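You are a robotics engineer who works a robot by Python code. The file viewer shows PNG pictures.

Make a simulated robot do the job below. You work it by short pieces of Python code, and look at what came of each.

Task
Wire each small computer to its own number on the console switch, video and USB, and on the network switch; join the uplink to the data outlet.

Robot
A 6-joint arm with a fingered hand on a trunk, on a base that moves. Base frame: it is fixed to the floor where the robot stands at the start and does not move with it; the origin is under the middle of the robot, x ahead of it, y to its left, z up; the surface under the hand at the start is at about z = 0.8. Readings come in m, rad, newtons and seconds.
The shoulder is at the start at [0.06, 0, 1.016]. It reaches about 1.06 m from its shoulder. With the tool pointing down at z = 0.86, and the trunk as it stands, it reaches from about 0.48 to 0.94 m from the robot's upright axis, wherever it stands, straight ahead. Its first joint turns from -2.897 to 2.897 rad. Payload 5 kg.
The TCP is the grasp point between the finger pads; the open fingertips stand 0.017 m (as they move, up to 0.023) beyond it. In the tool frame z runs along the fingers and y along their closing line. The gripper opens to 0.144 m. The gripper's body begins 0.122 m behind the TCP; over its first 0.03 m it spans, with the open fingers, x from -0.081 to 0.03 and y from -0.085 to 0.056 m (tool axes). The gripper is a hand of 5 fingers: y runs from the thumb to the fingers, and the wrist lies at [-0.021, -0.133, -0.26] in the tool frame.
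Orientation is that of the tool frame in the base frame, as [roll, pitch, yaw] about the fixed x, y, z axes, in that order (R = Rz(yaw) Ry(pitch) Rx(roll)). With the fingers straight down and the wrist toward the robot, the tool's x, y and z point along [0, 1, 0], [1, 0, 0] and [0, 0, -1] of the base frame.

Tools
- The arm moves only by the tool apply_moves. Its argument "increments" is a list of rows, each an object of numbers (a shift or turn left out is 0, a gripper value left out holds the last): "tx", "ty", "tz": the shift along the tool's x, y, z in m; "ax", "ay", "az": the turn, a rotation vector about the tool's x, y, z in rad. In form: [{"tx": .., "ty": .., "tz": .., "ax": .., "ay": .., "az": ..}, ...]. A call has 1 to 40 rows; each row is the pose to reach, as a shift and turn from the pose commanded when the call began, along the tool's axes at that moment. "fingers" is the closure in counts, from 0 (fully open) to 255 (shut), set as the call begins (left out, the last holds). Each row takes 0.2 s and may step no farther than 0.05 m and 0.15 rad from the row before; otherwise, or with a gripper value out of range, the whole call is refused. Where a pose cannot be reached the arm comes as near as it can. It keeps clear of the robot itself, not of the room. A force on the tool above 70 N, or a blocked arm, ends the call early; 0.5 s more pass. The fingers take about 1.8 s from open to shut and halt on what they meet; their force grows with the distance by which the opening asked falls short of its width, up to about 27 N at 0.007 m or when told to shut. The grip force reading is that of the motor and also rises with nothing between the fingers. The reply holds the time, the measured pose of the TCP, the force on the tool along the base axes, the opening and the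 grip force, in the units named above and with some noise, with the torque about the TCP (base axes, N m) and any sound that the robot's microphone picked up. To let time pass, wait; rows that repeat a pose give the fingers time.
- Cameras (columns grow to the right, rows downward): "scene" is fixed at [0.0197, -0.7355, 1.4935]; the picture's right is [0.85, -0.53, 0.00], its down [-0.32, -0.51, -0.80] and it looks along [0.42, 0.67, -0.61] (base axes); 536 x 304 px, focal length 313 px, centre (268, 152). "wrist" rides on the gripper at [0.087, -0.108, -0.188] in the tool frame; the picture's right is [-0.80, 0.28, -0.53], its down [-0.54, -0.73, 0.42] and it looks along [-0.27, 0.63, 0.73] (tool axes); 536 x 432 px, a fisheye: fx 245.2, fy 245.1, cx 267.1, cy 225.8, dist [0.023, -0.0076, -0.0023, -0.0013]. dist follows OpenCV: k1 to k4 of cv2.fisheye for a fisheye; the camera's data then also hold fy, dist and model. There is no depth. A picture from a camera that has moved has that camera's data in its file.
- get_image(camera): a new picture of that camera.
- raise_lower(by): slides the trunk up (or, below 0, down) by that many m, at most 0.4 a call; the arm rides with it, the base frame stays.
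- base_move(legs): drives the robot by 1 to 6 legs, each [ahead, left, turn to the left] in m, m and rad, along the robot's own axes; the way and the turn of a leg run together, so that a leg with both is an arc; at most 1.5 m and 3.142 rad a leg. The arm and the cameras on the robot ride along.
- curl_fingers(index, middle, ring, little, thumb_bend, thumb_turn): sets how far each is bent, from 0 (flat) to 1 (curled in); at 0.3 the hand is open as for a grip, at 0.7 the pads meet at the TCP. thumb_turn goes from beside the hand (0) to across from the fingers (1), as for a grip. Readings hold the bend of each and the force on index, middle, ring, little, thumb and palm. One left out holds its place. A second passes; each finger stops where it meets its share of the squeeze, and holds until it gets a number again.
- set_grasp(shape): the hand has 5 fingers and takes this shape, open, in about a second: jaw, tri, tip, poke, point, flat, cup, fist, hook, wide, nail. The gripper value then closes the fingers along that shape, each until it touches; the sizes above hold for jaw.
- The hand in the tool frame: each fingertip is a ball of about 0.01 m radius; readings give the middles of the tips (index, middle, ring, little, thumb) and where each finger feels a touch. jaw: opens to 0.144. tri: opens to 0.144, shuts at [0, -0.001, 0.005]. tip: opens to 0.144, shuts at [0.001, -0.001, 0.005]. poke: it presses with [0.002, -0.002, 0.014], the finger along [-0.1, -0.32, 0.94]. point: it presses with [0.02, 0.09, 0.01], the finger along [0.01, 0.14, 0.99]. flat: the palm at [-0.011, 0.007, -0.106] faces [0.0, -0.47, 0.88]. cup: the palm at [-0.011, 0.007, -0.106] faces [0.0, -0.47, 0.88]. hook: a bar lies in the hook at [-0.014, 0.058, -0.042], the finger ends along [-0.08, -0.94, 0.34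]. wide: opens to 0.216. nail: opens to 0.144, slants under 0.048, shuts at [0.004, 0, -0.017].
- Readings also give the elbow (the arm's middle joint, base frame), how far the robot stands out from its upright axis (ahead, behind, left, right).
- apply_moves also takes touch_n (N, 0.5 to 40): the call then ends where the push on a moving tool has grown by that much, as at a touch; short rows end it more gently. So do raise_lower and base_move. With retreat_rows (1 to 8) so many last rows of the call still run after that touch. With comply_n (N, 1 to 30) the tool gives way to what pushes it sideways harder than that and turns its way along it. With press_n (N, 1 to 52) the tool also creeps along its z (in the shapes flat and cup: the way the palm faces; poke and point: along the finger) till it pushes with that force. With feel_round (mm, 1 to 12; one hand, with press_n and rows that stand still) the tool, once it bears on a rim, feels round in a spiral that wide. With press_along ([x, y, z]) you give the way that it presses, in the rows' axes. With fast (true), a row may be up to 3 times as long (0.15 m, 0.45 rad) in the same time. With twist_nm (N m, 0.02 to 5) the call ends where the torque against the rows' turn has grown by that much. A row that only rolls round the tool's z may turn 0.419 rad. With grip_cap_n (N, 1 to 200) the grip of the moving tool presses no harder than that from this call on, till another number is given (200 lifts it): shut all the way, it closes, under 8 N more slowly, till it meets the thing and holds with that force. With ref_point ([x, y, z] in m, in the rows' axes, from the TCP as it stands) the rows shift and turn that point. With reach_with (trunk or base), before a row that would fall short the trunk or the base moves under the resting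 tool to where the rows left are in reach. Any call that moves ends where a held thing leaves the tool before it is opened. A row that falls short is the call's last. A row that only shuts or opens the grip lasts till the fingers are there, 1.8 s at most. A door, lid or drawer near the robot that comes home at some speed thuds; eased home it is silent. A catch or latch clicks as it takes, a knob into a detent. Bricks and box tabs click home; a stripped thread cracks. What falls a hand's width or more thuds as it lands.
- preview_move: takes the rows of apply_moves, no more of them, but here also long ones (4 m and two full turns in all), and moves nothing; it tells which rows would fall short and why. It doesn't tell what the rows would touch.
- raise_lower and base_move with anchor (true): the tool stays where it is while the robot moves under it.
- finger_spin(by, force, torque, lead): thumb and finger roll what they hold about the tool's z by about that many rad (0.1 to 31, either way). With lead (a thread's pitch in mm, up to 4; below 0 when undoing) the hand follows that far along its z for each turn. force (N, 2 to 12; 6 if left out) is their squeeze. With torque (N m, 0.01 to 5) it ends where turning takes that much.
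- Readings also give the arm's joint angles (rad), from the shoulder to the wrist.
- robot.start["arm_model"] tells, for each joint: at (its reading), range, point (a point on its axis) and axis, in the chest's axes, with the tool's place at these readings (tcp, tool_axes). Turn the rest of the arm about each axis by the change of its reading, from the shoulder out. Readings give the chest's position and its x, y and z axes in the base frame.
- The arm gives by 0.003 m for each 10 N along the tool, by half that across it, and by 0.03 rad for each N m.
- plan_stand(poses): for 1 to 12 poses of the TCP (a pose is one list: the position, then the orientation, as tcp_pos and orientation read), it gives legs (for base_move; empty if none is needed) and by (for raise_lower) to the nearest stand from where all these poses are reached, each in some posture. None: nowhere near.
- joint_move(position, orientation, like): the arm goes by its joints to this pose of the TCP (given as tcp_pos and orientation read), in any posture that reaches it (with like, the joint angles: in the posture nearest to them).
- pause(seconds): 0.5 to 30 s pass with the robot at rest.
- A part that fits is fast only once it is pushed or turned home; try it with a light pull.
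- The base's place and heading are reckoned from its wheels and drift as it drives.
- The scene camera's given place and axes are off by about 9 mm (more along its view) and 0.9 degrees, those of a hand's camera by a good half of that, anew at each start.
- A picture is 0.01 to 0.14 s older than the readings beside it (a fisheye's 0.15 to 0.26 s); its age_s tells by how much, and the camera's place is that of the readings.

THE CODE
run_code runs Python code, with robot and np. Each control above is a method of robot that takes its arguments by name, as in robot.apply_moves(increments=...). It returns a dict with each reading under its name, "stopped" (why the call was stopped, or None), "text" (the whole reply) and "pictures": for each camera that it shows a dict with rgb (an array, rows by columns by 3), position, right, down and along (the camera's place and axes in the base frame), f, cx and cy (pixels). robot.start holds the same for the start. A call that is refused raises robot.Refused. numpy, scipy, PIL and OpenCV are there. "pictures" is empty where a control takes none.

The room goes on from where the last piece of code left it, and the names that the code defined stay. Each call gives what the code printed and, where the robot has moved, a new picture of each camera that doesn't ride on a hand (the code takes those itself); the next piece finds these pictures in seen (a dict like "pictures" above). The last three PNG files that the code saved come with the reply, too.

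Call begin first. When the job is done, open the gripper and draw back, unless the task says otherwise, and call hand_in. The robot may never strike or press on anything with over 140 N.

Request:
begin()

```text
The code runs in /workdir/runs/start0.
time: 0.0
tcp_pos: [0.375, -0.2589, 1.1272]
orientation: [-3.141, 0.0, 1.571]
force: [0.6, -0.1, -0.2]
torque: [0.04, -0.01, 0.02]
width: 0.1438
finger_force: 0.1
shape: jaw
bend: [0.3, 0.3, 0.3, 0.3, 0.3, 0.97]
finger forces: [0.1, 0.1, 0.0, 0.0, 0.0, 0.0]
fingertips: [[0.0096, 0.0813, 0.005], [-0.0153, 0.0821, 0.0062], [-0.0397, 0.083, -0.0001], [-0.0616, 0.0798, -0.0256], [0.0002, -0.0823, 0.0033]]
joint angles: [0.995, -0.332, 0.0, 1.937, 0.161, 1.429, -1.522]
elbow: [0.0223, 0.0642, 1.3635]
trunk travel left (down, up): [-0.425, 0.165]
robot x, y, heading: [0.0016, -0.0021, -0.0]
stands out: [0.483, 0.319, 0.319, 0.347]
chest position: [0.0005, -0.0008, 1.0157]
chest axes: [[1.0, 0.0, -0.0001], [0.0, 1.0, 0.0001], [0.0001, -0.0001, 1.0]]
at 0 s; pictures: scene
```

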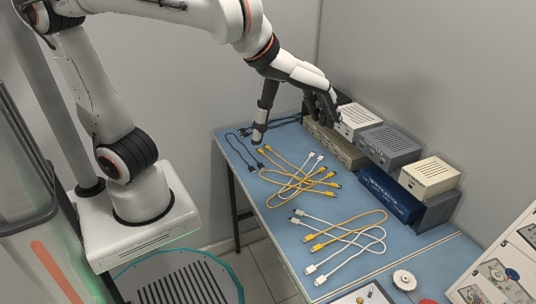

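```python
import cv2, json
from PIL import Image
print({k:v for k,v in robot.start.items() if k not in ('pictures','text')})
def save(p,name,s=2):
    im=Image.fromarray(p['rgb']); im=im.resize((im.width*s,im.height*s),Image.LANCZOS); im.save(name)
r=robot.get_image(camera='wrist'); print(r.keys()); p=r['pictures']['wrist']; print({k:v for k,v in p.items() if k!='rgb'})
save(p,'w.png',2)
r=robot.get_image(camera='scene'); p=r['pictures']['scene']; print({k:v for k,v in p.items() if k!='rgb'})
save(p,'s.png',3)
```

```text
{'stopped': None, 'time': 0.0, 'tcp_pos': [0.375, -0.2589, 1.1272], 'orientation': [-3.141, 0.0, 1.571], 'force': [0.6, -0.1, -0.2], 'torque': [0.04, -0.01, 0.02], 'width': 0.1438, 'finger_force': 0.1, 'shape': 'jaw', 'bend': [0.3, 0.3, 0.3, 0.3, 0.3, 0.97], 'finger forces': [0.1, 0.1, 0.0, 0.0, 0.0, 0.0], 'fingertips': [[0.0096, 0.0813, 0.005], [-0.0153, 0.0821, 0.0062], [-0.0397, 0.083, -0.0001], [-0.0616, 0.0798, -0.0256], [0.0002, -0.0823, 0.0033]], 'joint angles': [0.995, -0.332, 0.0, 1.937, 0.161, 1.429, -1.522], 'elbow': [0.0223, 0.0642, 1.3635], 'trunk travel left (down, up)': [-0.425, 0.165], 'robot x, y, heading': [0.0016, -0.0021, -0.0], 'stands out': [0.483, 0.319, 0.319, 0.347], 'chest position': [0.0005, -0.0008, 1.0157], 'chest axes': [[1.0, 0.0, -0.0001], [0.0, 1.0, 0.0001], [0.0001, -0.0001, 1.0]], 'arm_model': {'at': [0.99536, -0.33074, 0.0, 1.93749, 0.16127, 1.42925, -1.52263], 'range': [[-2.86234, 2.86234], [-1.46608, 2.05949], [0.0, 0.0], [0.03491, 2.56563], [-2.86234, 2.86234], [-2.86234, 2.86234], [-3.00197, 3.00197]], 'point': [[0.0599, 0.0001, -0.1714], [0.0599, 0.0001, 0.0002], [0.0412, 0.029, 0.1006], [0.0175, 0.0655, 0.3475], [0.0897, -0.0458, 0.3819], [0.2414, -0.2797, 0.3719], [0.2835, -0.2797, 0.316]], 'axis': [[0.0001, -0.0001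, -1.0], [0.839, 0.5442, 0.0], [0.0, 0.0, 0.0], [0.839, 0.5442, 0.0], [0.5438, -0.8384, -0.0358], [0.9918, 0.0416, 0.1211], [0.6018, -0.0001, -0.7986]], 'slides': [False, False, False, False, False, False, False], 'tcp': [0.3747, -0.2584, 0.1117], 'tool_axes': [[0.0001, 1.0, -0.0001], [1.0, -0.0001, 0.0], [0.0, -0.0001, -1.0]]}}
dict_keys(['stopped', 'text', 'taken', 'pictures'])
{'position': array([ 0.2662, -0.1703,  1.3173]), 'right': array([ 0.2839, -0.7964,  0.5341]), 'down': array([-0.7258, -0.5425, -0.423 ]), 'along': array([ 0.6266, -0.2675, -0.732 ]), 'f': 245.2, 'cx': 267.1, 'cy': 225.8, 'fy': 245.1, 'dist': array([ 0.023 , -0.0076, -0.0023, -0.0013]), 'model': 'fisheye', 'age_s': 0.174}
{'position': array([ 0.0197, -0.7355,  1.4935]), 'right': array([ 0.8476, -0.5306,  0.    ]), 'down': array([-0.3215, -0.5136, -0.7955]), 'along': array([ 0.4221,  0.6743, -0.606 ]), 'f': 312.7, 'cx': 268.0, 'cy': 152.0, 'age_s': 0.111}
at 0 s; pictures: w.png, s.png
```

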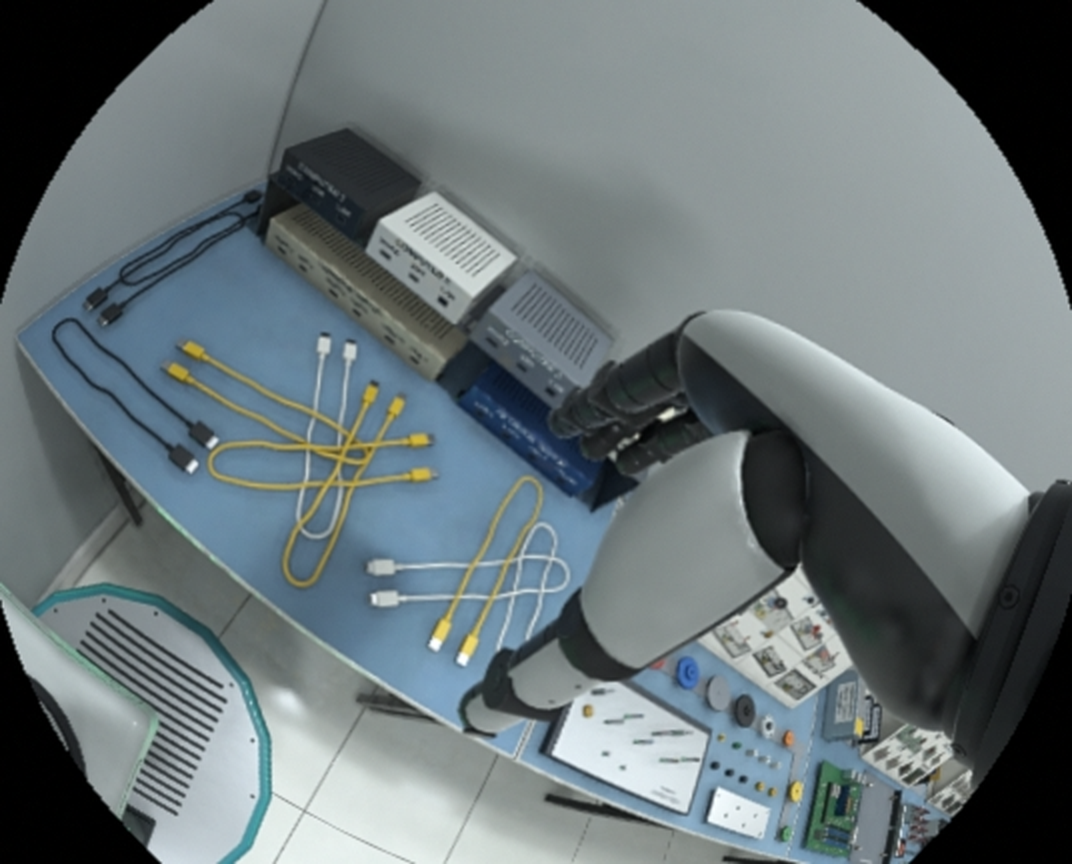

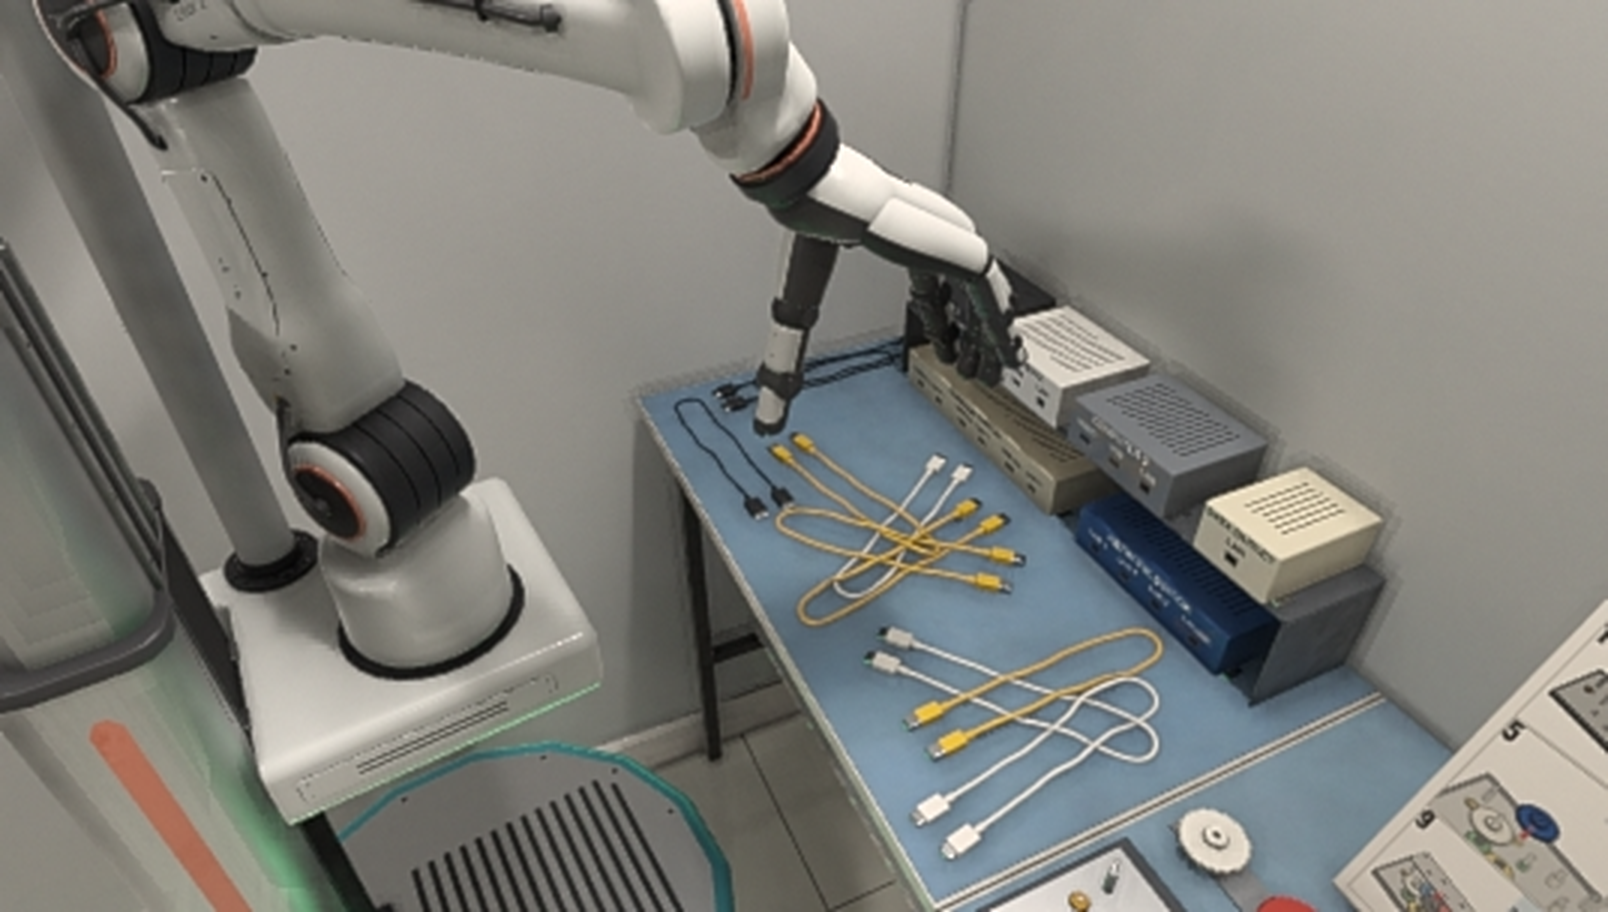

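```python
from scipy.spatial.transform import Rotation as Rot
import time, pickle
np.set_printoptions(precision=4,suppress=True,linewidth=160)
def ray(p,u,v):
    u=np.asarray(u,float);v=np.asarray(v,float)
    if p.get('model')=='fisheye':
        x=(u-p['cx'])/p['f']; y=(v-p['cy'])/p['fy']; td=np.hypot(x,y); th=td.copy(); k=p['dist']
        for i in range(12):
            t2=th*th; f=th*(1+k[0]*t2+k[1]*t2**2+k[2]*t2**3+k[3]*t2**4)-td
            th=th-f/(1+3*k[0]*t2+5*k[1]*t2**2+7*k[2]*t2**3+9*k[3]*t2**4)
        s=np.sin(th)/np.maximum(td,1e-9); d=np.stack([x*s,y*s,np.cos(th)],-1)
    else:
        d=np.stack([(u-p['cx'])/p['f'],(v-p['cy'])/p['f'],np.ones_like(u)],-1); d/=np.linalg.norm(d,axis=-1,keepdims=True)
    return d@np.array([p['right'],p['down'],p['along']])
def proj(p,X):
    c=(np.asarray(X,float)-p['position'])@np.array([p['right'],p['down'],p['along']]).T
    if p.get('model')=='fisheye':
        r=np.hypot(c[...,0],c[...,1]); th=np.arctan2(r,c[...,2]); k=p['dist'];t2=th*th
        td=th*(1+k[0]*t2+k[1]*t2**2+k[2]*t2**3+k[3]*t2**4); s=td/np.maximum(r,1e-12)
        return np.stack([p['cx']+p['f']*c[...,0]*s,p['cy']+p['fy']*c[...,1]*s],-1)
    return np.stack([p['cx']+p['f']*c[...,0]/c[...,2],p['cy']+p['f']*c[...,1]/c[...,2]],-1)
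def hit(p,u,v,val=0.8,ax=2):
    d=ray(p,u,v); t=(val-p['position'][ax])/d[...,ax]; return p['position']+d*np.asarray(t)[...,None]
def tri(obs):
    A=np.zeros((3,3));b=np.zeros(3)
    for p,u,v in obs:
        d=ray(p,u,v);M=np.eye(3)-np.outer(d,d);A+=M;b+=M@p['position']
    X=np.linalg.solve(A,b); return X,[proj(p,X)-[u,v] for p,u,v in obs]
W0=robot.get_image(camera='wrist')['pictures']['wrist']; S0=robot.get_image(camera='scene')['pictures']['scene']
for n,(u,v) in dict(FL=(638,400),FR=(935,908),BR=(1385,697),kvmL=(908,375),kvmR=(1055,517),swL=(1075,565),swR=(1215,675),shelfR=(1253,703)).items():
    print(n,hit(S0,(u-1)/3,(v-1)/3))
for n,(u,v) in dict(FL=(18,340),FR=(517,757),kvmL=(266,245),kvmR=(434,380),swL=(458,402),swR=(577,497),shelfR=(592,511)).items():
    print(n,hit(W0,(u-.5)/2,(v-.5)/2))
```

```text
FL [0.3813 0.2593 0.8   ]
FR [ 0.2898 -0.4872  0.8   ]
BR [ 0.7598 -0.5514  0.8   ]
kvmL [0.722  0.1189 0.8   ]
kvmR [ 0.6821 -0.2076  0.8   ]
swL [ 0.6451 -0.2758  0.8   ]
swR [ 0.6492 -0.4522  0.8   ]
shelfR [ 0.6519 -0.4918  0.8   ]
FL [0.4037 0.2911 0.8   ]
FR [ 0.315  -0.4745  0.8   ]
kvmL [0.7468 0.1399 0.8   ]
kvmR [ 0.7143 -0.183   0.8   ]
swL [ 0.7058 -0.2275  0.8   ]
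swR [ 0.6834 -0.4462  0.8   ]
shelfR [ 0.677 -0.477  0.8  ]
at 0 s; pictures: none, as the robot has not moved
```

```python
def Rof(r): return Rot.from_euler('xyz',r['orientation']).as_matrix()
def eul(R): return Rot.from_matrix(R).as_euler('xyz').tolist()
LAST=robot.start
def upd(r):
    global LAST
    LAST=r; return r
def brief(r=None):
    r=r or LAST
    print('t',r['time'],'stop',r['stopped'],'p',r['tcp_pos'],'o',r['orientation'],'F',r['force'],'w',r['width'],'ff',r.get('finger forces'))
PICS=[]
def wpic(name=None,s=2,wait=True):
    if wait: upd(robot.pause(seconds=0.5))
    r=robot.get_image(camera='wrist'); p=r['pictures']['wrist']; p['tcp']=np.array(LAST['tcp_pos']); p['R']=Rof(LAST); p['tips']=np.array(LAST['fingertips']); p['i']=len(PICS); PICS.append(p)
    if name: save(p,name,s)
    return p
def spic(name=None,s=3):
    p=robot.get_image(camera='scene')['pictures']['scene']
    if name: save(p,name,s)
    return p
for sh in ['tip','nail']:
    r=upd(robot.set_grasp(shape=sh)); print(sh,r['width'],r['bend'],r['fingertips'])
    for c in [150,190,210,230,255]:
        r=upd(robot.apply_moves(increments=[{}],fingers=c)); print(c,r['width'],r['bend'],r['fingertips'],r['finger forces'])
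        if c==210: wpic(sh+'.png'); spic('s_'+sh+'.png')
print(r['text'])
```

```text
tip 0.1398 [0.32, 0.9, 0.94, 0.93, 0.31, 0.97] [[-0.0001, 0.0761, 0.0067], [-0.0131, -0.0049, -0.0593], [-0.0359, -0.0104, -0.0751], [-0.0521, -0.014, -0.0802], [0.0002, -0.0823, 0.0033]]
150 0.0575 [0.53, 0.93, 0.95, 0.96, 0.54, 1.0] [[-0.001, 0.0395, 0.006], [-0.0136, -0.0054, -0.0666], [-0.0352, -0.0099, -0.0788], [-0.0526, -0.0124, -0.0878], [0.0006, -0.0402, 0.0039]] [0.1, 0.0, 0.1, 0.0, 0.0, 0.0]
190 0.0354 [0.62, 0.93, 0.95, 0.96, 0.6, 1.0] [[0.0008, 0.0251, 0.0046], [-0.0117, -0.0046, -0.067], [-0.0352, -0.0099, -0.0788], [-0.0526, -0.0124, -0.0878], [0.0, -0.0269, 0.0035]] [0.0, 0.0, 0.0, 0.1, 0.1, 0.0]
210 0.0251 [0.66, 0.94, 0.96, 0.97, 0.63, 1.0] [[0.0006, 0.0175, 0.0046], [-0.012, -0.0049, -0.069], [-0.0349, -0.0094, -0.0802], [-0.0508, -0.0113, -0.0889], [0.0012, -0.0196, 0.0027]] [0.1, 0.1, 0.0, 0.0, 0.0, 0.1]
230 0.0129 [0.66, 0.93, 0.95, 0.96, 0.67, 1.0] [[0.0011, 0.0163, 0.005], [-0.0128, -0.0052, -0.067], [-0.035, -0.0106, -0.0788], [-0.0514, -0.012, -0.0884], [-0.0002, -0.0178, 0.0037]] [0.1, 0.1, 0.0, 0.0, 0.0, 0.0]
255 0.0 [0.7, 0.94, 0.96, 0.97, 0.7, 1.0] [[0.0021, 0.0076, 0.0058], [-0.0115, -0.0052, -0.0695], [-0.035, -0.0099, -0.081], [-0.0502, -0.0108, -0.0904], [-0.0006, -0.0079, 0.0042]] [0.1, 0.0, 0.0, 0.0, 0.0, 0.0]
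nail 0.1326 [0.32, 0.93, 0.96, 0.97, 0.32, 0.98] [[-0.0002, 0.0766, 0.0042], [-0.0118, -0.0049, -0.0678], [-0.0361, -0.0097, -0.08], [-0.0518, -0.0114, -0.0896], [0.0012, -0.0752, 0.0046]]
150 0.0593 [0.59, 0.93, 0.95, 0.96, 0.48, 1.0] [[0.0, 0.0383, -0.0062], [-0.0128, -0.0051, -0.0667], [-0.0346, -0.0097, -0.0788], [-0.0513, -0.012, -0.0878], [-0.0004, -0.0394, -0.0063]] [0.0, 0.1, 0.0, 0.0, 0.1, 0.0]
190 0.0354 [0.71, 0.94, 0.96, 0.97, 0.48, 1.0] [[0.0029, 0.0261, -0.017], [-0.0126, -0.0047, -0.0692], [-0.0342, -0.0101, -0.0805], [-0.0521, -0.012, -0.0888], [0.0033, -0.0269, -0.0187]] [0.0, 0.0, 0.1, 0.1, 0.0, 0.0]
210 0.0242 [0.72, 0.93, 0.95, 0.96, 0.48, 1.0] [[0.0036, 0.0217, -0.0163], [-0.0126, -0.0068, -0.0671], [-0.0345, -0.0097, -0.0792], [-0.0518, -0.0108, -0.0885], [0.0026, -0.0233, -0.0181]] [0.1, 0.0, 0.1, 0.0, 0.0, 0.0]
230 0.0128 [0.73, 0.93, 0.95, 0.96, 0.51, 1.0] [[0.0041, 0.0181, -0.0166], [-0.0117, -0.0047, -0.0684], [-0.0362, -0.0102, -0.079], [-0.0518, -0.0116, -0.0879], [0.0032, -0.0188, -0.0179]] [0.1, 0.0, 0.1, 0.0, 0.0, 0.0]
255 0.0 [0.75, 0.94, 0.96, 0.97, 0.57, 1.0] [[0.0046, 0.0075, -0.0165], [-0.0118, -0.0047, -0.0696], [-0.0351, -0.0099, -0.0806], [-0.0506, -0.0108, -0.0904], [0.0031, -0.0088, -0.0197]] [0.0, 0.1, 0.0, 0.1, 0.0, 0.0]
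time: 16.7
tcp_pos: [0.3749, -0.259, 1.1271]
orientation: [-3.141, 0.0, 1.571]
force: [0.5, 0.9, 0.2]
mean force: [-0.23, -0.03, 0.08]
torque: [0.0, -0.01, 0.02]
width: 0.0
finger_force: 27.1
shape: nail
bend: [0.75, 0.94, 0.96, 0.97, 0.57, 1.0]
finger forces: [0.0, 0.1, 0.0, 0.1, 0.0, 0.0]
fingertips: [[0.0046, 0.0075, -0.0165], [-0.0118, -0.0047, -0.0696], [-0.0351, -0.0099, -0.0806], [-0.0506, -0.0108, -0.0904], [0.0031, -0.0088, -0.0197]]
joint angles: [0.995, -0.332, 0.0, 1.937, 0.161, 1.429, -1.524]
elbow: [0.0192, 0.0637, 1.3622]
joints allow a turn about the tool's z of: [0.175, -1.222]
trunk travel left (down, up): [-0.425, 0.165]
robot x, y, heading: [0.0016, -0.0021, -0.0]
stands out: [0.445, 0.319, 0.319, 0.347]
chest position: [0.0005, -0.0008, 1.0157]
chest axes: [[1.0, 0.0, -0.0001], [0.0, 1.0, 0.0001], [0.0001, -0.0001, 1.0]]
at 17 s; pictures: scene, s_tip.png, nail.png, s_nail.png
```

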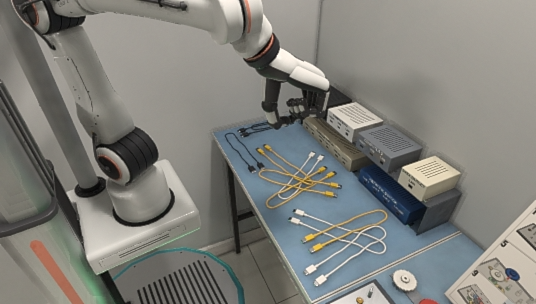

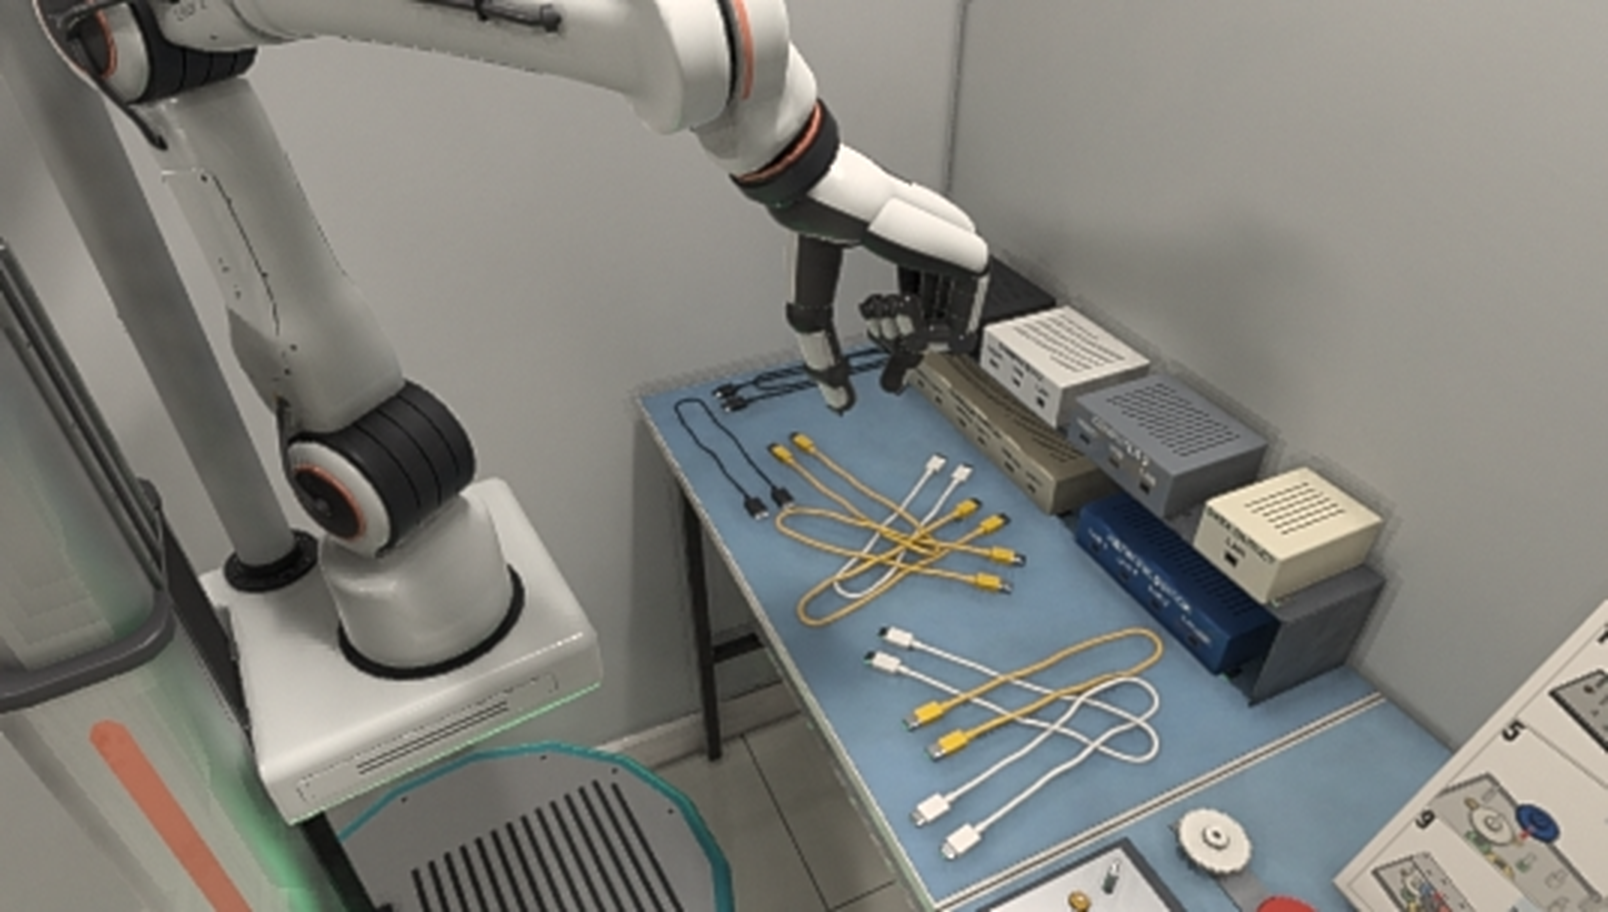

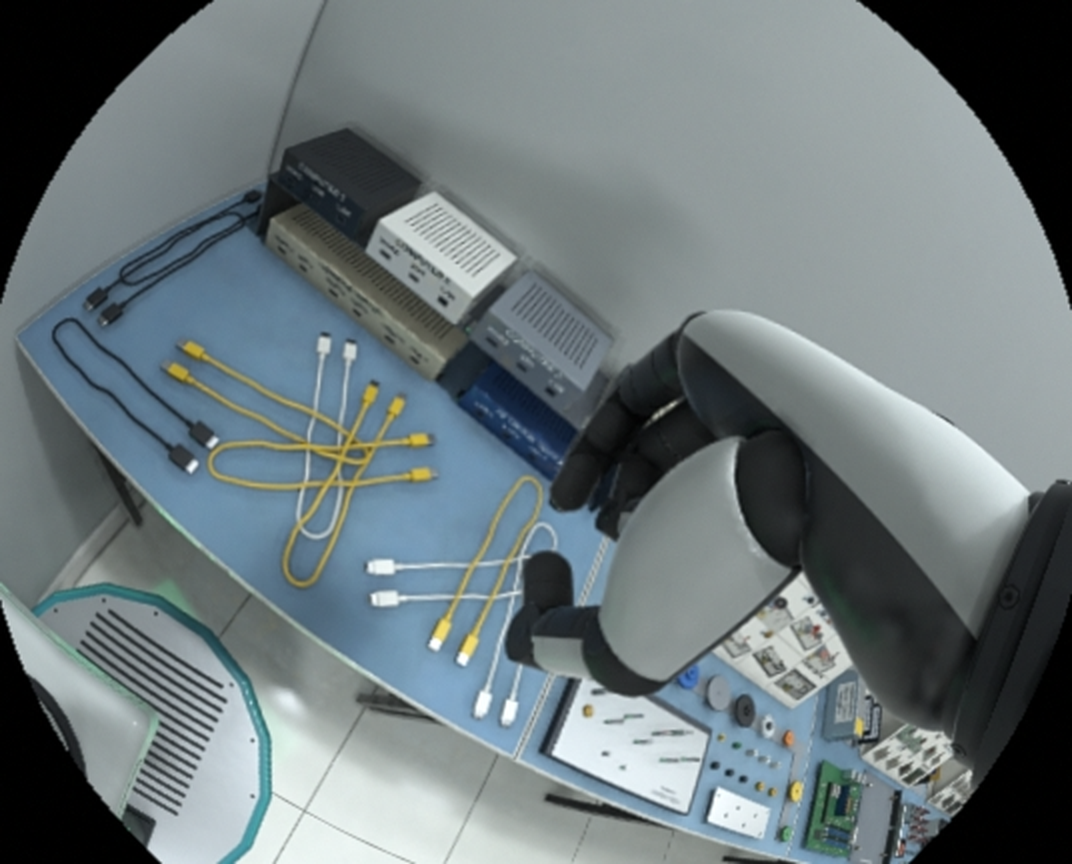

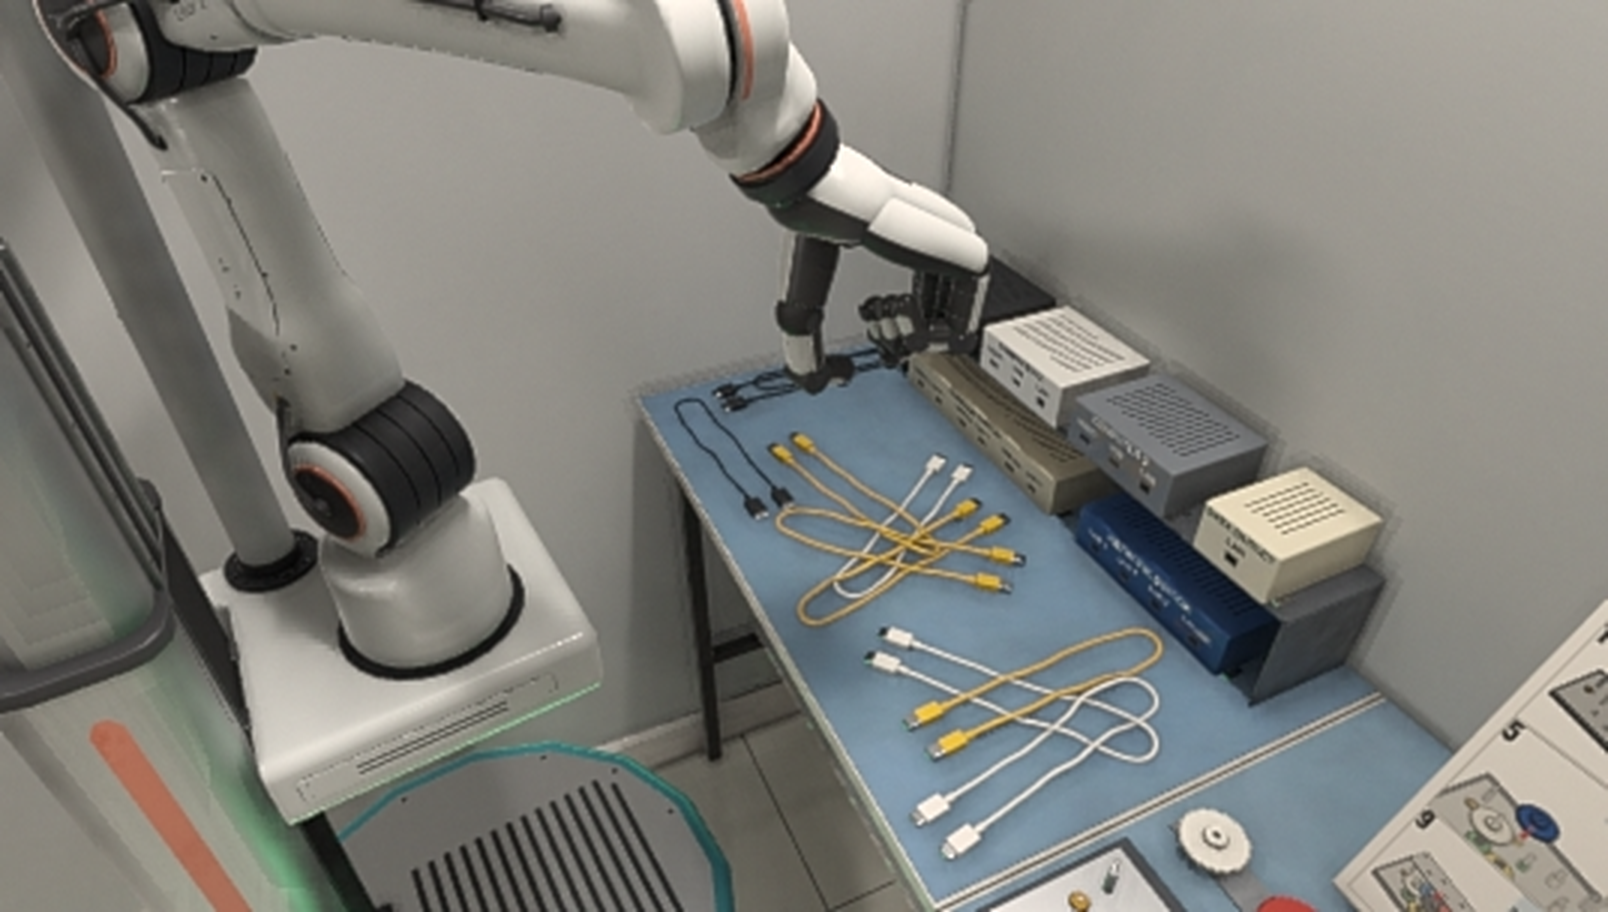

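```python
AM=robot.start['arm_model']
Q0=np.array(AM['at']);PT=np.array(AM['point']);AX=np.array(AM['axis']);RNG=np.array(AM['range'])
TCP0=np.array(AM['tcp']);R0=np.array(AM['tool_axes']).T
JI=[0,1,3,4,5,6]
def fk(q):
    R=np.eye(3);t=np.zeros(3);pts=[];axs=[]
    for i in JI:
        pts.append(R@PT[i]+t);axs.append(R@AX[i])
        Ri=Rot.from_rotvec(AX[i]/np.linalg.norm(AX[i])*(q[i]-Q0[i])).as_matrix()
        t=R@(PT[i]-Ri@PT[i])+t;R=R@Ri
    return R@TCP0+t,R@R0,np.array(pts),np.array(axs)
def chest(): return np.array(LAST['chest position']),np.array(LAST['chest axes']).T
def ik(p,R,q,ch=None,it=40):
    cp,cR=ch or chest(); p=cR.T@(np.array(p)-cp);R=cR.T@R;q=np.array(q,float)
    for k in range(it):
        pp,RR,pts,axs=fk(q); e=np.r_[p-pp,0.3*Rot.from_matrix(R@RR.T).as_rotvec()]
        if np.linalg.norm(e)<1e-4: break
        J=np.r_[np.cross(axs,pp-pts).T,0.3*axs.T]
        d=J.T@np.linalg.solve(J@J.T+1e-5*np.eye(6),e); d*=min(1,0.4/np.abs(d).max())
        q[JI]+=d
    return q,np.linalg.norm(e)
def margin(q): return np.minimum(q-RNG[:,0],RNG[:,1]-q)[JI].min()
def allik(p,R,ch=None):
    out=[];rs=np.random.RandomState(0)
    for k in range(16):
        q=np.array([0,0.2,0,1.5,rs.uniform(-3,3),rs.uniform(-2.5,2.5),rs.uniform(-3,3)])
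        q,e=ik(p,R,q,ch); q=(q+np.pi)%(2*np.pi)-np.pi
        if e<1e-3 and not any(np.abs(q-o).max()<0.05 for o in out): out.append(q)
    return sorted(out,key=lambda q:-margin(q))
def Rz(a): return Rot.from_euler('z',a).as_matrix()
def Ry(a): return Rot.from_euler('y',a).as_matrix()
def Rx(a): return Rot.from_euler('x',a).as_matrix()
D=np.pi/180
def Rg(yaw,pitch=0,roll=0):
    # plug heading yaw (tool +x), fingers tilted forward by pitch, roll about plug axis
    return Rz(yaw)@Rx(roll)@Ry(-pitch)@np.diag([1.,-1,-1])
print(Rg(0,30*D))
for pos in [(0.68,0.1,0.83),(0.66,-0.15,0.83),(0.63,-0.43,0.83),(0.68,0.1,0.9),(0.63,-0.43,0.9)]:
  for pit in [0,30,50]:
    s=allik(pos,Rg(-7*D,pit*D)); print(pos,pit,[ (np.round(q,2).tolist(),round(margin(q),2)) for q in s if margin(q)>-0.2])
```

```text
[[ 0.866  0.     0.5  ]
 [ 0.    -1.     0.   ]
 [ 0.5    0.    -0.866]]
(0.68, 0.1, 0.83) 0 [([-0.37, 0.77, 0.0, 1.27, -1.11, 1.76, 1.69], np.float64(1.11))]
(0.68, 0.1, 0.83) 30 [([-0.47, 0.56, 0.0, 1.76, -1.31, 1.28, 2.57], np.float64(0.43)), ([-0.47, 0.56, 0.0, 1.76, 2.55, -1.28, 0.15], np.float64(0.32))]
(0.68, 0.1, 0.83) 50 [([-0.55, 0.58, 0.0, 1.94, 2.17, -1.26, 0.73], np.float64(0.62)), ([-0.55, 0.58, 0.0, 1.94, -1.67, 1.26, -3.11], np.float64(-0.11))]
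(0.66, -0.15, 0.83) 0 [([0.02, 0.6, 0.0, 1.56, -1.1, 1.38, 1.63], np.float64(1.01)), ([0.02, 0.6, 0.0, 1.56, 2.82, -1.38, -0.73], np.float64(0.04))]
(0.66, -0.15, 0.83) 30 [([-0.0, 0.39, 0.0, 2.04, 2.11, -0.87, -0.05], np.float64(0.53)), ([-0.0, 0.39, 0.0, 2.04, -1.48, 0.87, 2.64], np.float64(0.37))]
(0.66, -0.15, 0.83) 50 [([-0.02, 0.41, 0.0, 2.24, 1.51, -0.93, 0.8], np.float64(0.32)), ([-0.02, 0.41, 0.0, 2.24, -2.12, 0.93, -2.83], np.float64(0.17))]
(0.63, -0.43, 0.83) 0 [([0.48, 0.71, 0.0, 1.38, -1.07, 1.12, 1.33], np.float64(1.19)), ([0.48, 0.71, 0.0, 1.38, 2.68, -1.12, -1.2], np.float64(0.18))]
(0.63, -0.43, 0.83) 30 [([0.57, 0.5, 0.0, 1.86, 1.81, -0.44, -0.44], np.float64(0.7)), ([0.57, 0.5, 0.0, 1.86, -1.56, 0.44, 2.48], np.float64(0.52))]
(0.63, -0.43, 0.83) 50 [([0.63, 0.51, 0.0, 2.06, 0.65, -0.58, 0.94], np.float64(0.51)), ([0.63, 0.51, 0.0, 2.06, -2.78, 0.58, -2.5], np.float64(0.08))]
(0.68, 0.1, 0.9) 0 [([-0.37, 0.7, 0.0, 1.21, -1.18, 1.91, 1.54], np.float64(0.95))]
(0.68, 0.1, 0.9) 30 [([-0.47, 0.45, 0.0, 1.73, -1.29, 1.39, 2.41], np.float64(0.59)), ([-0.47, 0.45, 0.0, 1.73, 2.63, -1.39, 0.06], np.float64(0.23))]
(0.68, 0.1, 0.9) 50 [([-0.55, 0.44, 0.0, 1.94, 2.25, -1.31, 0.6], np.float64(0.61)), ([-0.55, 0.44, 0.0, 1.94, -1.62, 1.31, 3.01], np.float64(-0.0))]
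(0.63, -0.43, 0.9) 0 [([0.48, 0.64, 0.0, 1.32, -1.05, 1.24, 1.19], np.float64(1.25)), ([0.48, 0.64, 0.0, 1.32, 2.78, -1.24, -1.27], np.float64(0.08))]
(0.63, -0.43, 0.9) 30 [([0.57, 0.38, 0.0, 1.83, -1.24, 0.49, 2.11], np.float64(0.73)), ([0.57, 0.38, 0.0, 1.83, 2.15, -0.49, -0.78], np.float64(0.71))]
(0.63, -0.43, 0.9) 50 [([0.63, 0.36, 0.0, 2.06, 0.8, -0.43, 0.7], np.float64(0.51)), ([0.63, 0.36, 0.0, 2.06, -2.56, 0.43, -2.66], np.float64(0.3))]
at 17 s; pictures: none, as the robot has not moved
```

```python
def cur(): return np.array(LAST['tcp_pos']),Rof(LAST)
def path(p0,R0_,p1,R1,step=0.03,astep=0.1):
    rv=Rot.from_matrix(R1@R0_.T).as_rotvec()
    n=max(1,int(np.ceil(max(np.linalg.norm(p1-p0)/step,np.linalg.norm(rv)/astep))))
    return [(p0+(p1-p0)*k/n,Rot.from_rotvec(rv*k/n).as_matrix()@R0_) for k in range(1,n+1)]
def rows_of(poses,p0,R0_):
    out=[]
    for p,R in poses:
        t=R0_.T@(p-p0);a=Rot.from_matrix(R0_.T@R).as_rotvec()
        out.append(dict(tx=float(t[0]),ty=float(t[1]),tz=float(t[2]),ax=float(a[0]),ay=float(a[1]),az=float(a[2])))
    return out
def follow(poses,**kw):
    r=None
    for i in range(0,len(poses),38):
        p0,R0_=cur(); r=upd(robot.apply_moves(increments=rows_of(poses[i:i+38],p0,R0_),**kw))
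        if r['stopped']: print('STOP',r['stopped']); break
    return r
def goto(p=None,R=None,step=0.03,astep=0.1,**kw):
    p0,R0_=cur(); p=p0 if p is None else np.array(p,float); R=R0_ if R is None else R
    r=follow(path(p0,R0_,p,R,step,astep),**kw)
    pe,Re=cur(); e=np.linalg.norm(pe-p); ae=np.linalg.norm(Rot.from_matrix(Re@R.T).as_rotvec())
    if not r['stopped'] and (e>0.004 or ae>0.03): print('off',pe-p,ae,r['text'][:400])
    return r
def prev(p,R):
    p0,R0_=cur(); r=robot.preview_move(increments=rows_of([(np.array(p,float),R)],p0,R0_)); return r['text']
upd(robot.set_grasp(shape='tip')); upd(robot.apply_moves(increments=[{}],fingers=230))
Rs=Rg(90*D)
for p,R in [((0.55,-0.2,1.0),Rs),((0.6,-0.2,0.95),Ry(-20*D)@Rs),((0.62,0.0,0.95),Ry(-20*D)@Rs)]:
    print(prev(p,R)); print(allik(p,R)[:2])
```

```text
every row is in reach
fingertips at the last pose, as now bent (base frame): [[0.564, -0.199, 0.995], [0.544, -0.212, 1.068], [0.54, -0.235, 1.079], [0.538, -0.252, 1.088], [0.534, -0.2, 0.996]]
[array([ 0.5545, -0.0478,  0.    ,  1.9863,  0.3011,  0.815 , -1.0792]), array([ 0.5545, -0.0479,  0.    ,  1.9865, -2.4151, -0.8148,  2.4873])]
every row is in reach
fingertips at the last pose, as now bent (base frame): [[0.615, -0.199, 0.951], [0.571, -0.212, 1.012], [0.564, -0.235, 1.021], [0.559, -0.252, 1.029], [0.586, -0.2, 0.941]]
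[array([ 0.596 ,  0.0157,  0.    ,  2.2136,  1.4127,  0.5682, -2.0549]), array([ 0.5959,  0.0156,  0.    ,  2.2138, -1.4386, -0.568 ,  1.3763])]
every row is in reach
fingertips at the last pose, as now bent (base frame): [[0.635, 0.001, 0.951], [0.591, -0.012, 1.012], [0.584, -0.035, 1.021], [0.579, -0.052, 1.029], [0.606, 0.0, 0.941]]
[array([ 0.0597, -0.1121,  0.    ,  2.3495, -0.4804, -0.1187,  0.505 ]), array([ 0.0598, -0.1121,  0.    ,  2.3496,  2.6006,  0.1188, -2.695 ])]
at 21 s; pictures: scene
```

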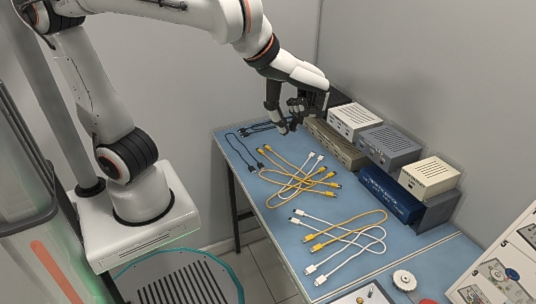

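```python
brief(goto((0.55,-0.2,1.0),Rs)); wpic('a.png')
brief(goto((0.58,-0.4,0.97),Rs)); wpic('b.png'); print(LAST['joint angles'])
brief(goto((0.6,-0.05,0.97),Rs)); wpic('c.png'); print(LAST['joint angles'])
```

```text
t 23.1 stop None p [0.5508, -0.2005, 1.0004] o [-3.14, 0.0, 1.571] F [-0.1, 0.6, -0.7] w 0.0131 ff [0.0, 0.0, 0.0, 0.0, 0.0, 0.0]
t 26.0 stop None p [0.5799, -0.3986, 0.9701] o [-3.141, 0.0, 1.571] F [0.5, -0.4, 0.7] w 0.0131 ff [0.0, 0.1, 0.0, 0.0, 0.1, 0.1]
[0.827, 0.386, 0.0, 1.52, 0.349, 1.012, -1.419]
t 29.5 stop None p [0.5992, -0.0487, 0.9703] o [-3.14, 0.002, 1.571] F [0.1, -0.2, 0.2] w 0.0131 ff [0.0, 0.1, 0.0, 0.0, 0.1, 0.0]
[0.173, -0.042, 0.0, 2.056, 0.07, 0.579, -0.478]
at 30 s; pictures: scene, a.png, b.png, c.png
```

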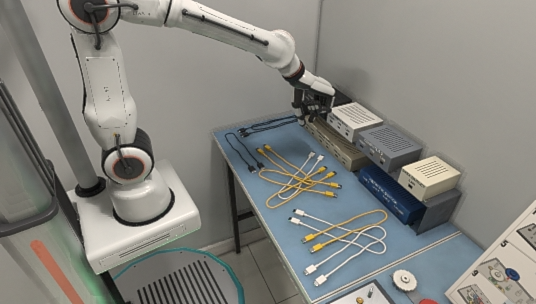

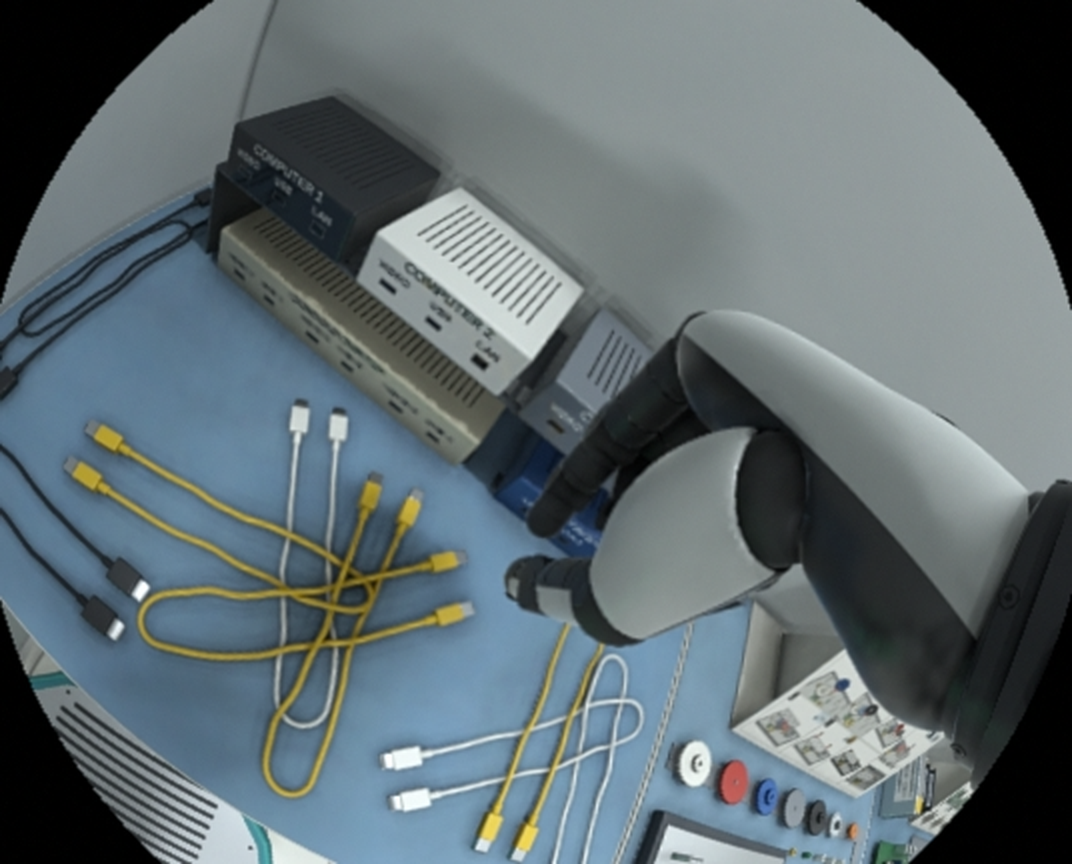

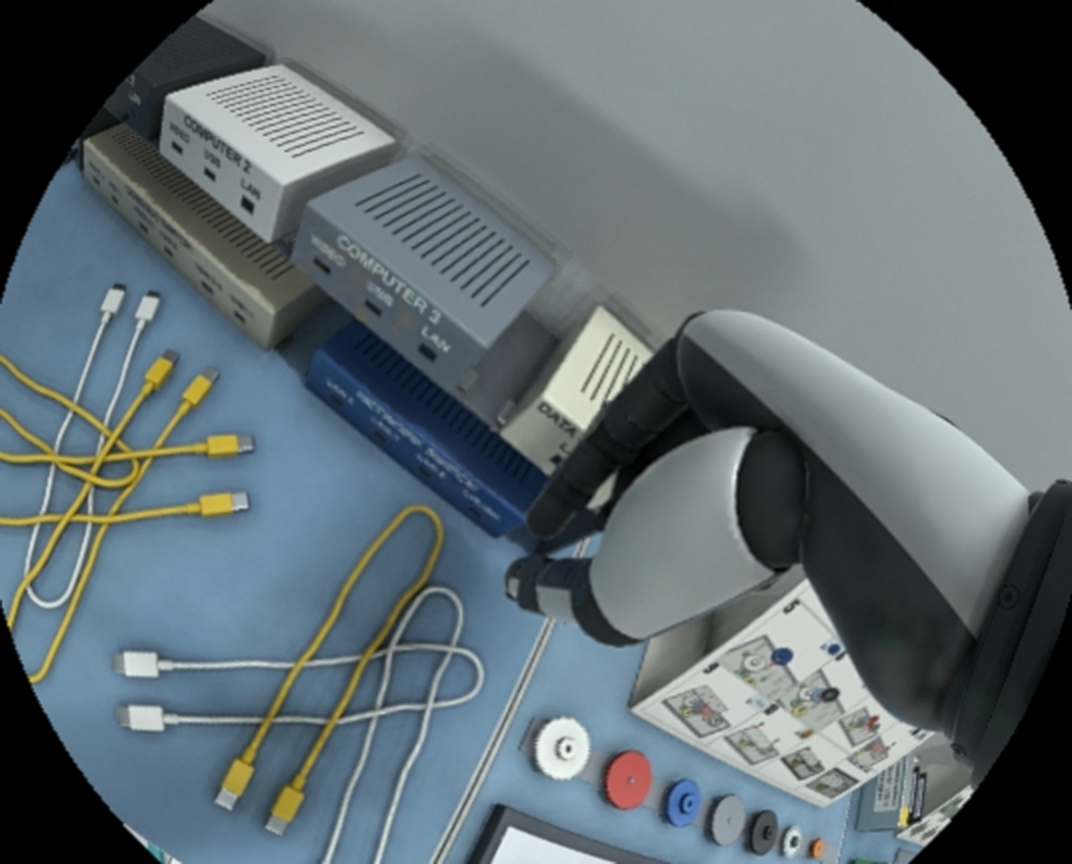

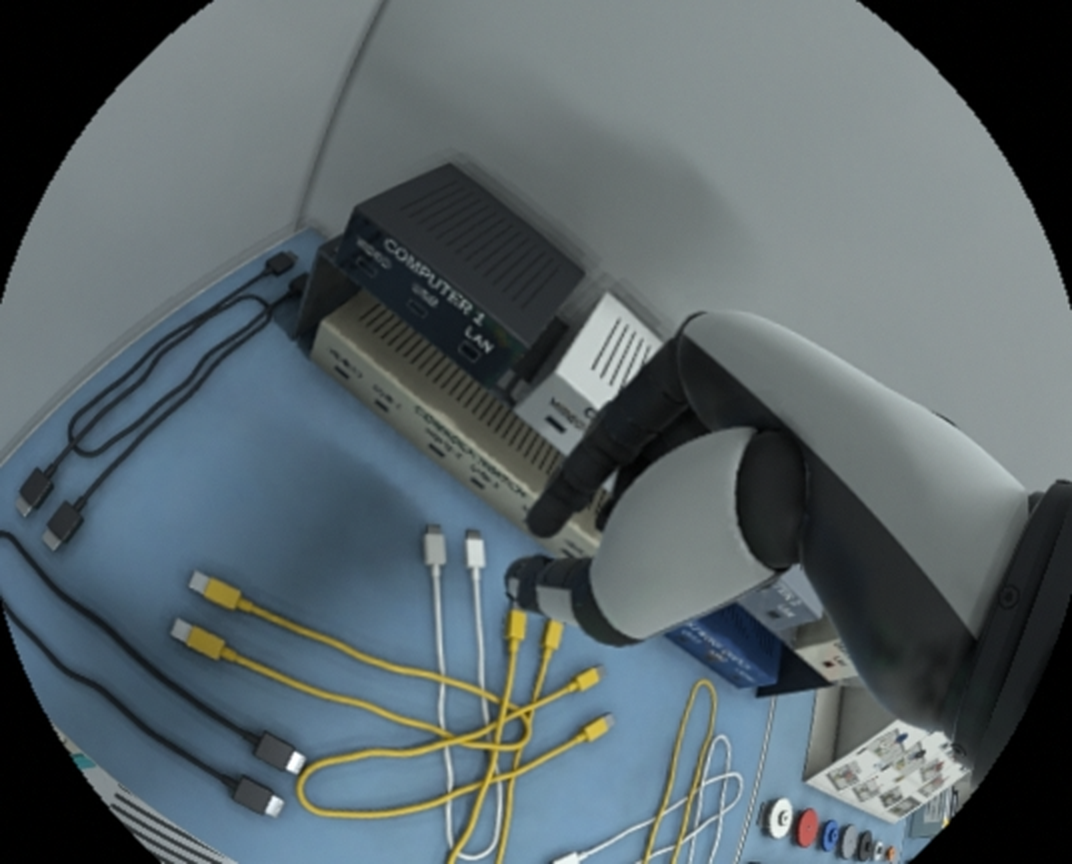

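```python
def sample(p,X,interp=cv2.INTER_CUBIC):
    uv=proj(p,X).astype(np.float32); return cv2.remap(p['rgb'],uv[...,0],uv[...,1],interp)
def planeview(p,c,ex,ey,w,h,res):
    a=(np.arange(int(w/res))-int(w/res)/2+.5)*res; b=(np.arange(int(h/res))-int(h/res)/2+.5)*res
    X=np.array(c)+a[None,:,None]*np.array(ex)+b[:,None,None]*np.array(ey); return sample(p,X)
def wr(name,im): Image.fromarray(np.ascontiguousarray(im)).save(name)
def topview(p,x0,x1,y0,y1,z=0.805,res=0.0008,grid=0.05):
    im=planeview(p,((x0+x1)/2,(y0+y1)/2,z),(0,-1,0),(-1,0,0),y1-y0,x1-x0,res).copy()
    if grid:
        for x in np.arange(np.ceil(x0/grid),x1/grid)*grid:
            v=int((x1-x)/res); cv2.putText(im,'%.2f'%x,(2,v-2),0,0.4,(255,0,0),1)
            for y in np.arange(np.ceil(y0/grid),y1/grid)*grid:
                u=int((y1-y)/res); cv2.drawMarker(im,(u,v),(255,0,0),0,7,1)
        for y in np.arange(np.ceil(y0/grid),y1/grid)*grid: cv2.putText(im,'%.2f'%y,(int((y1-y)/res)-12,12),0,0.4,(255,0,0),1)
    return im
a,b,c=PICS[-3:]
def T2(*o): 
    X,e=tri([(p,(u-.5)/2,(v-.5)/2) for p,u,v in o]); return X,np.round(np.ravel(e),1)
print('C2 video',T2((a,388,286),(b,177,147),(c,556,424)))
print('C2 usb',T2((a,433,323),(b,210,172)))
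print('C2 lan',T2((a,480,362),(b,247,204)))
print('C1 lan',T2((a,317,229),(c,470,351)))
print('C1 vid',T2((a,245,175),(c,366,266)))
print('K v1',T2((a,239,272),(b,96,181),(c,342,372)))
print('K u1',T2((a,270,298),(b,114,199),(c,382,406)))
print('K u3',T2((a,433,437),(b,240,316),(c,570,551)))
print('C2 topFL',T2((a,379,231),(b,166,97)))
print('C2 topFR',T2((a,529,360),(b,284,187)))
print('C2 topBL',T2((a,459,188),(b,283,66),(c,607,294)))
print('table corner',T2((a,236,168),(c,303,227)))
print('white plug',T2((a,300,418),(b,113,301),(c,434,548)))
wr('a.png',topview(a,0.25,0.9,-0.55,0.35))
```

```text
C2 video (array([ 0.713 , -0.0501,  0.9362]), array([-0.2, -0.3,  0. ,  0.2,  0.2,  0.1]))
C2 usb (array([ 0.7073, -0.0947,  0.9372]), array([ 0.3, -0.3, -0.3,  0.4]))
C2 lan (array([ 0.7014, -0.1395,  0.9369]), array([ 0., -0., -0.,  0.]))
C1 lan (array([0.7222, 0.024 , 0.9358]), array([ 0.2, -0.1, -0.3,  0.1]))
C1 vid (array([0.7378, 0.1157, 0.9298]), array([ 0.6, -0.5, -0.7,  0.7]))
K v1 (array([0.7308, 0.0983, 0.826 ]), array([-0. ,  0.5,  0.1, -0.4, -0.2, -0.1]))
K u1 (array([0.7249, 0.054 , 0.8272]), array([-0.5,  0.5,  0.2, -0.3,  0.3, -0.2]))
K u3 (array([ 0.7036, -0.149 ,  0.824 ]), array([ 0.2, -0.5,  0.4, -0.4, -0.5,  0.9]))
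C2 topFL (array([ 0.7167, -0.0252,  0.9703]), array([-0.3,  0.5,  0.3, -0.5]))
C2 topFR (array([ 0.7024, -0.1654,  0.9655]), array([ 0.1, -0.1, -0.1,  0.1]))
C2 topBL (array([ 0.8348, -0.0388,  0.9689]), array([ 0.7,  0.3, -0.7,  0.4, -0.1, -0.7]))
table corner (array([0.8777, 0.244 , 0.8023]), array([-0.6,  1. ,  0.7, -1.1]))
white plug (array([ 0.6498, -0.0405,  0.81  ]), array([-0.5,  0.2,  0.3, -0.2,  0.2, -0. ]))
at 30 s; pictures: a.png
```

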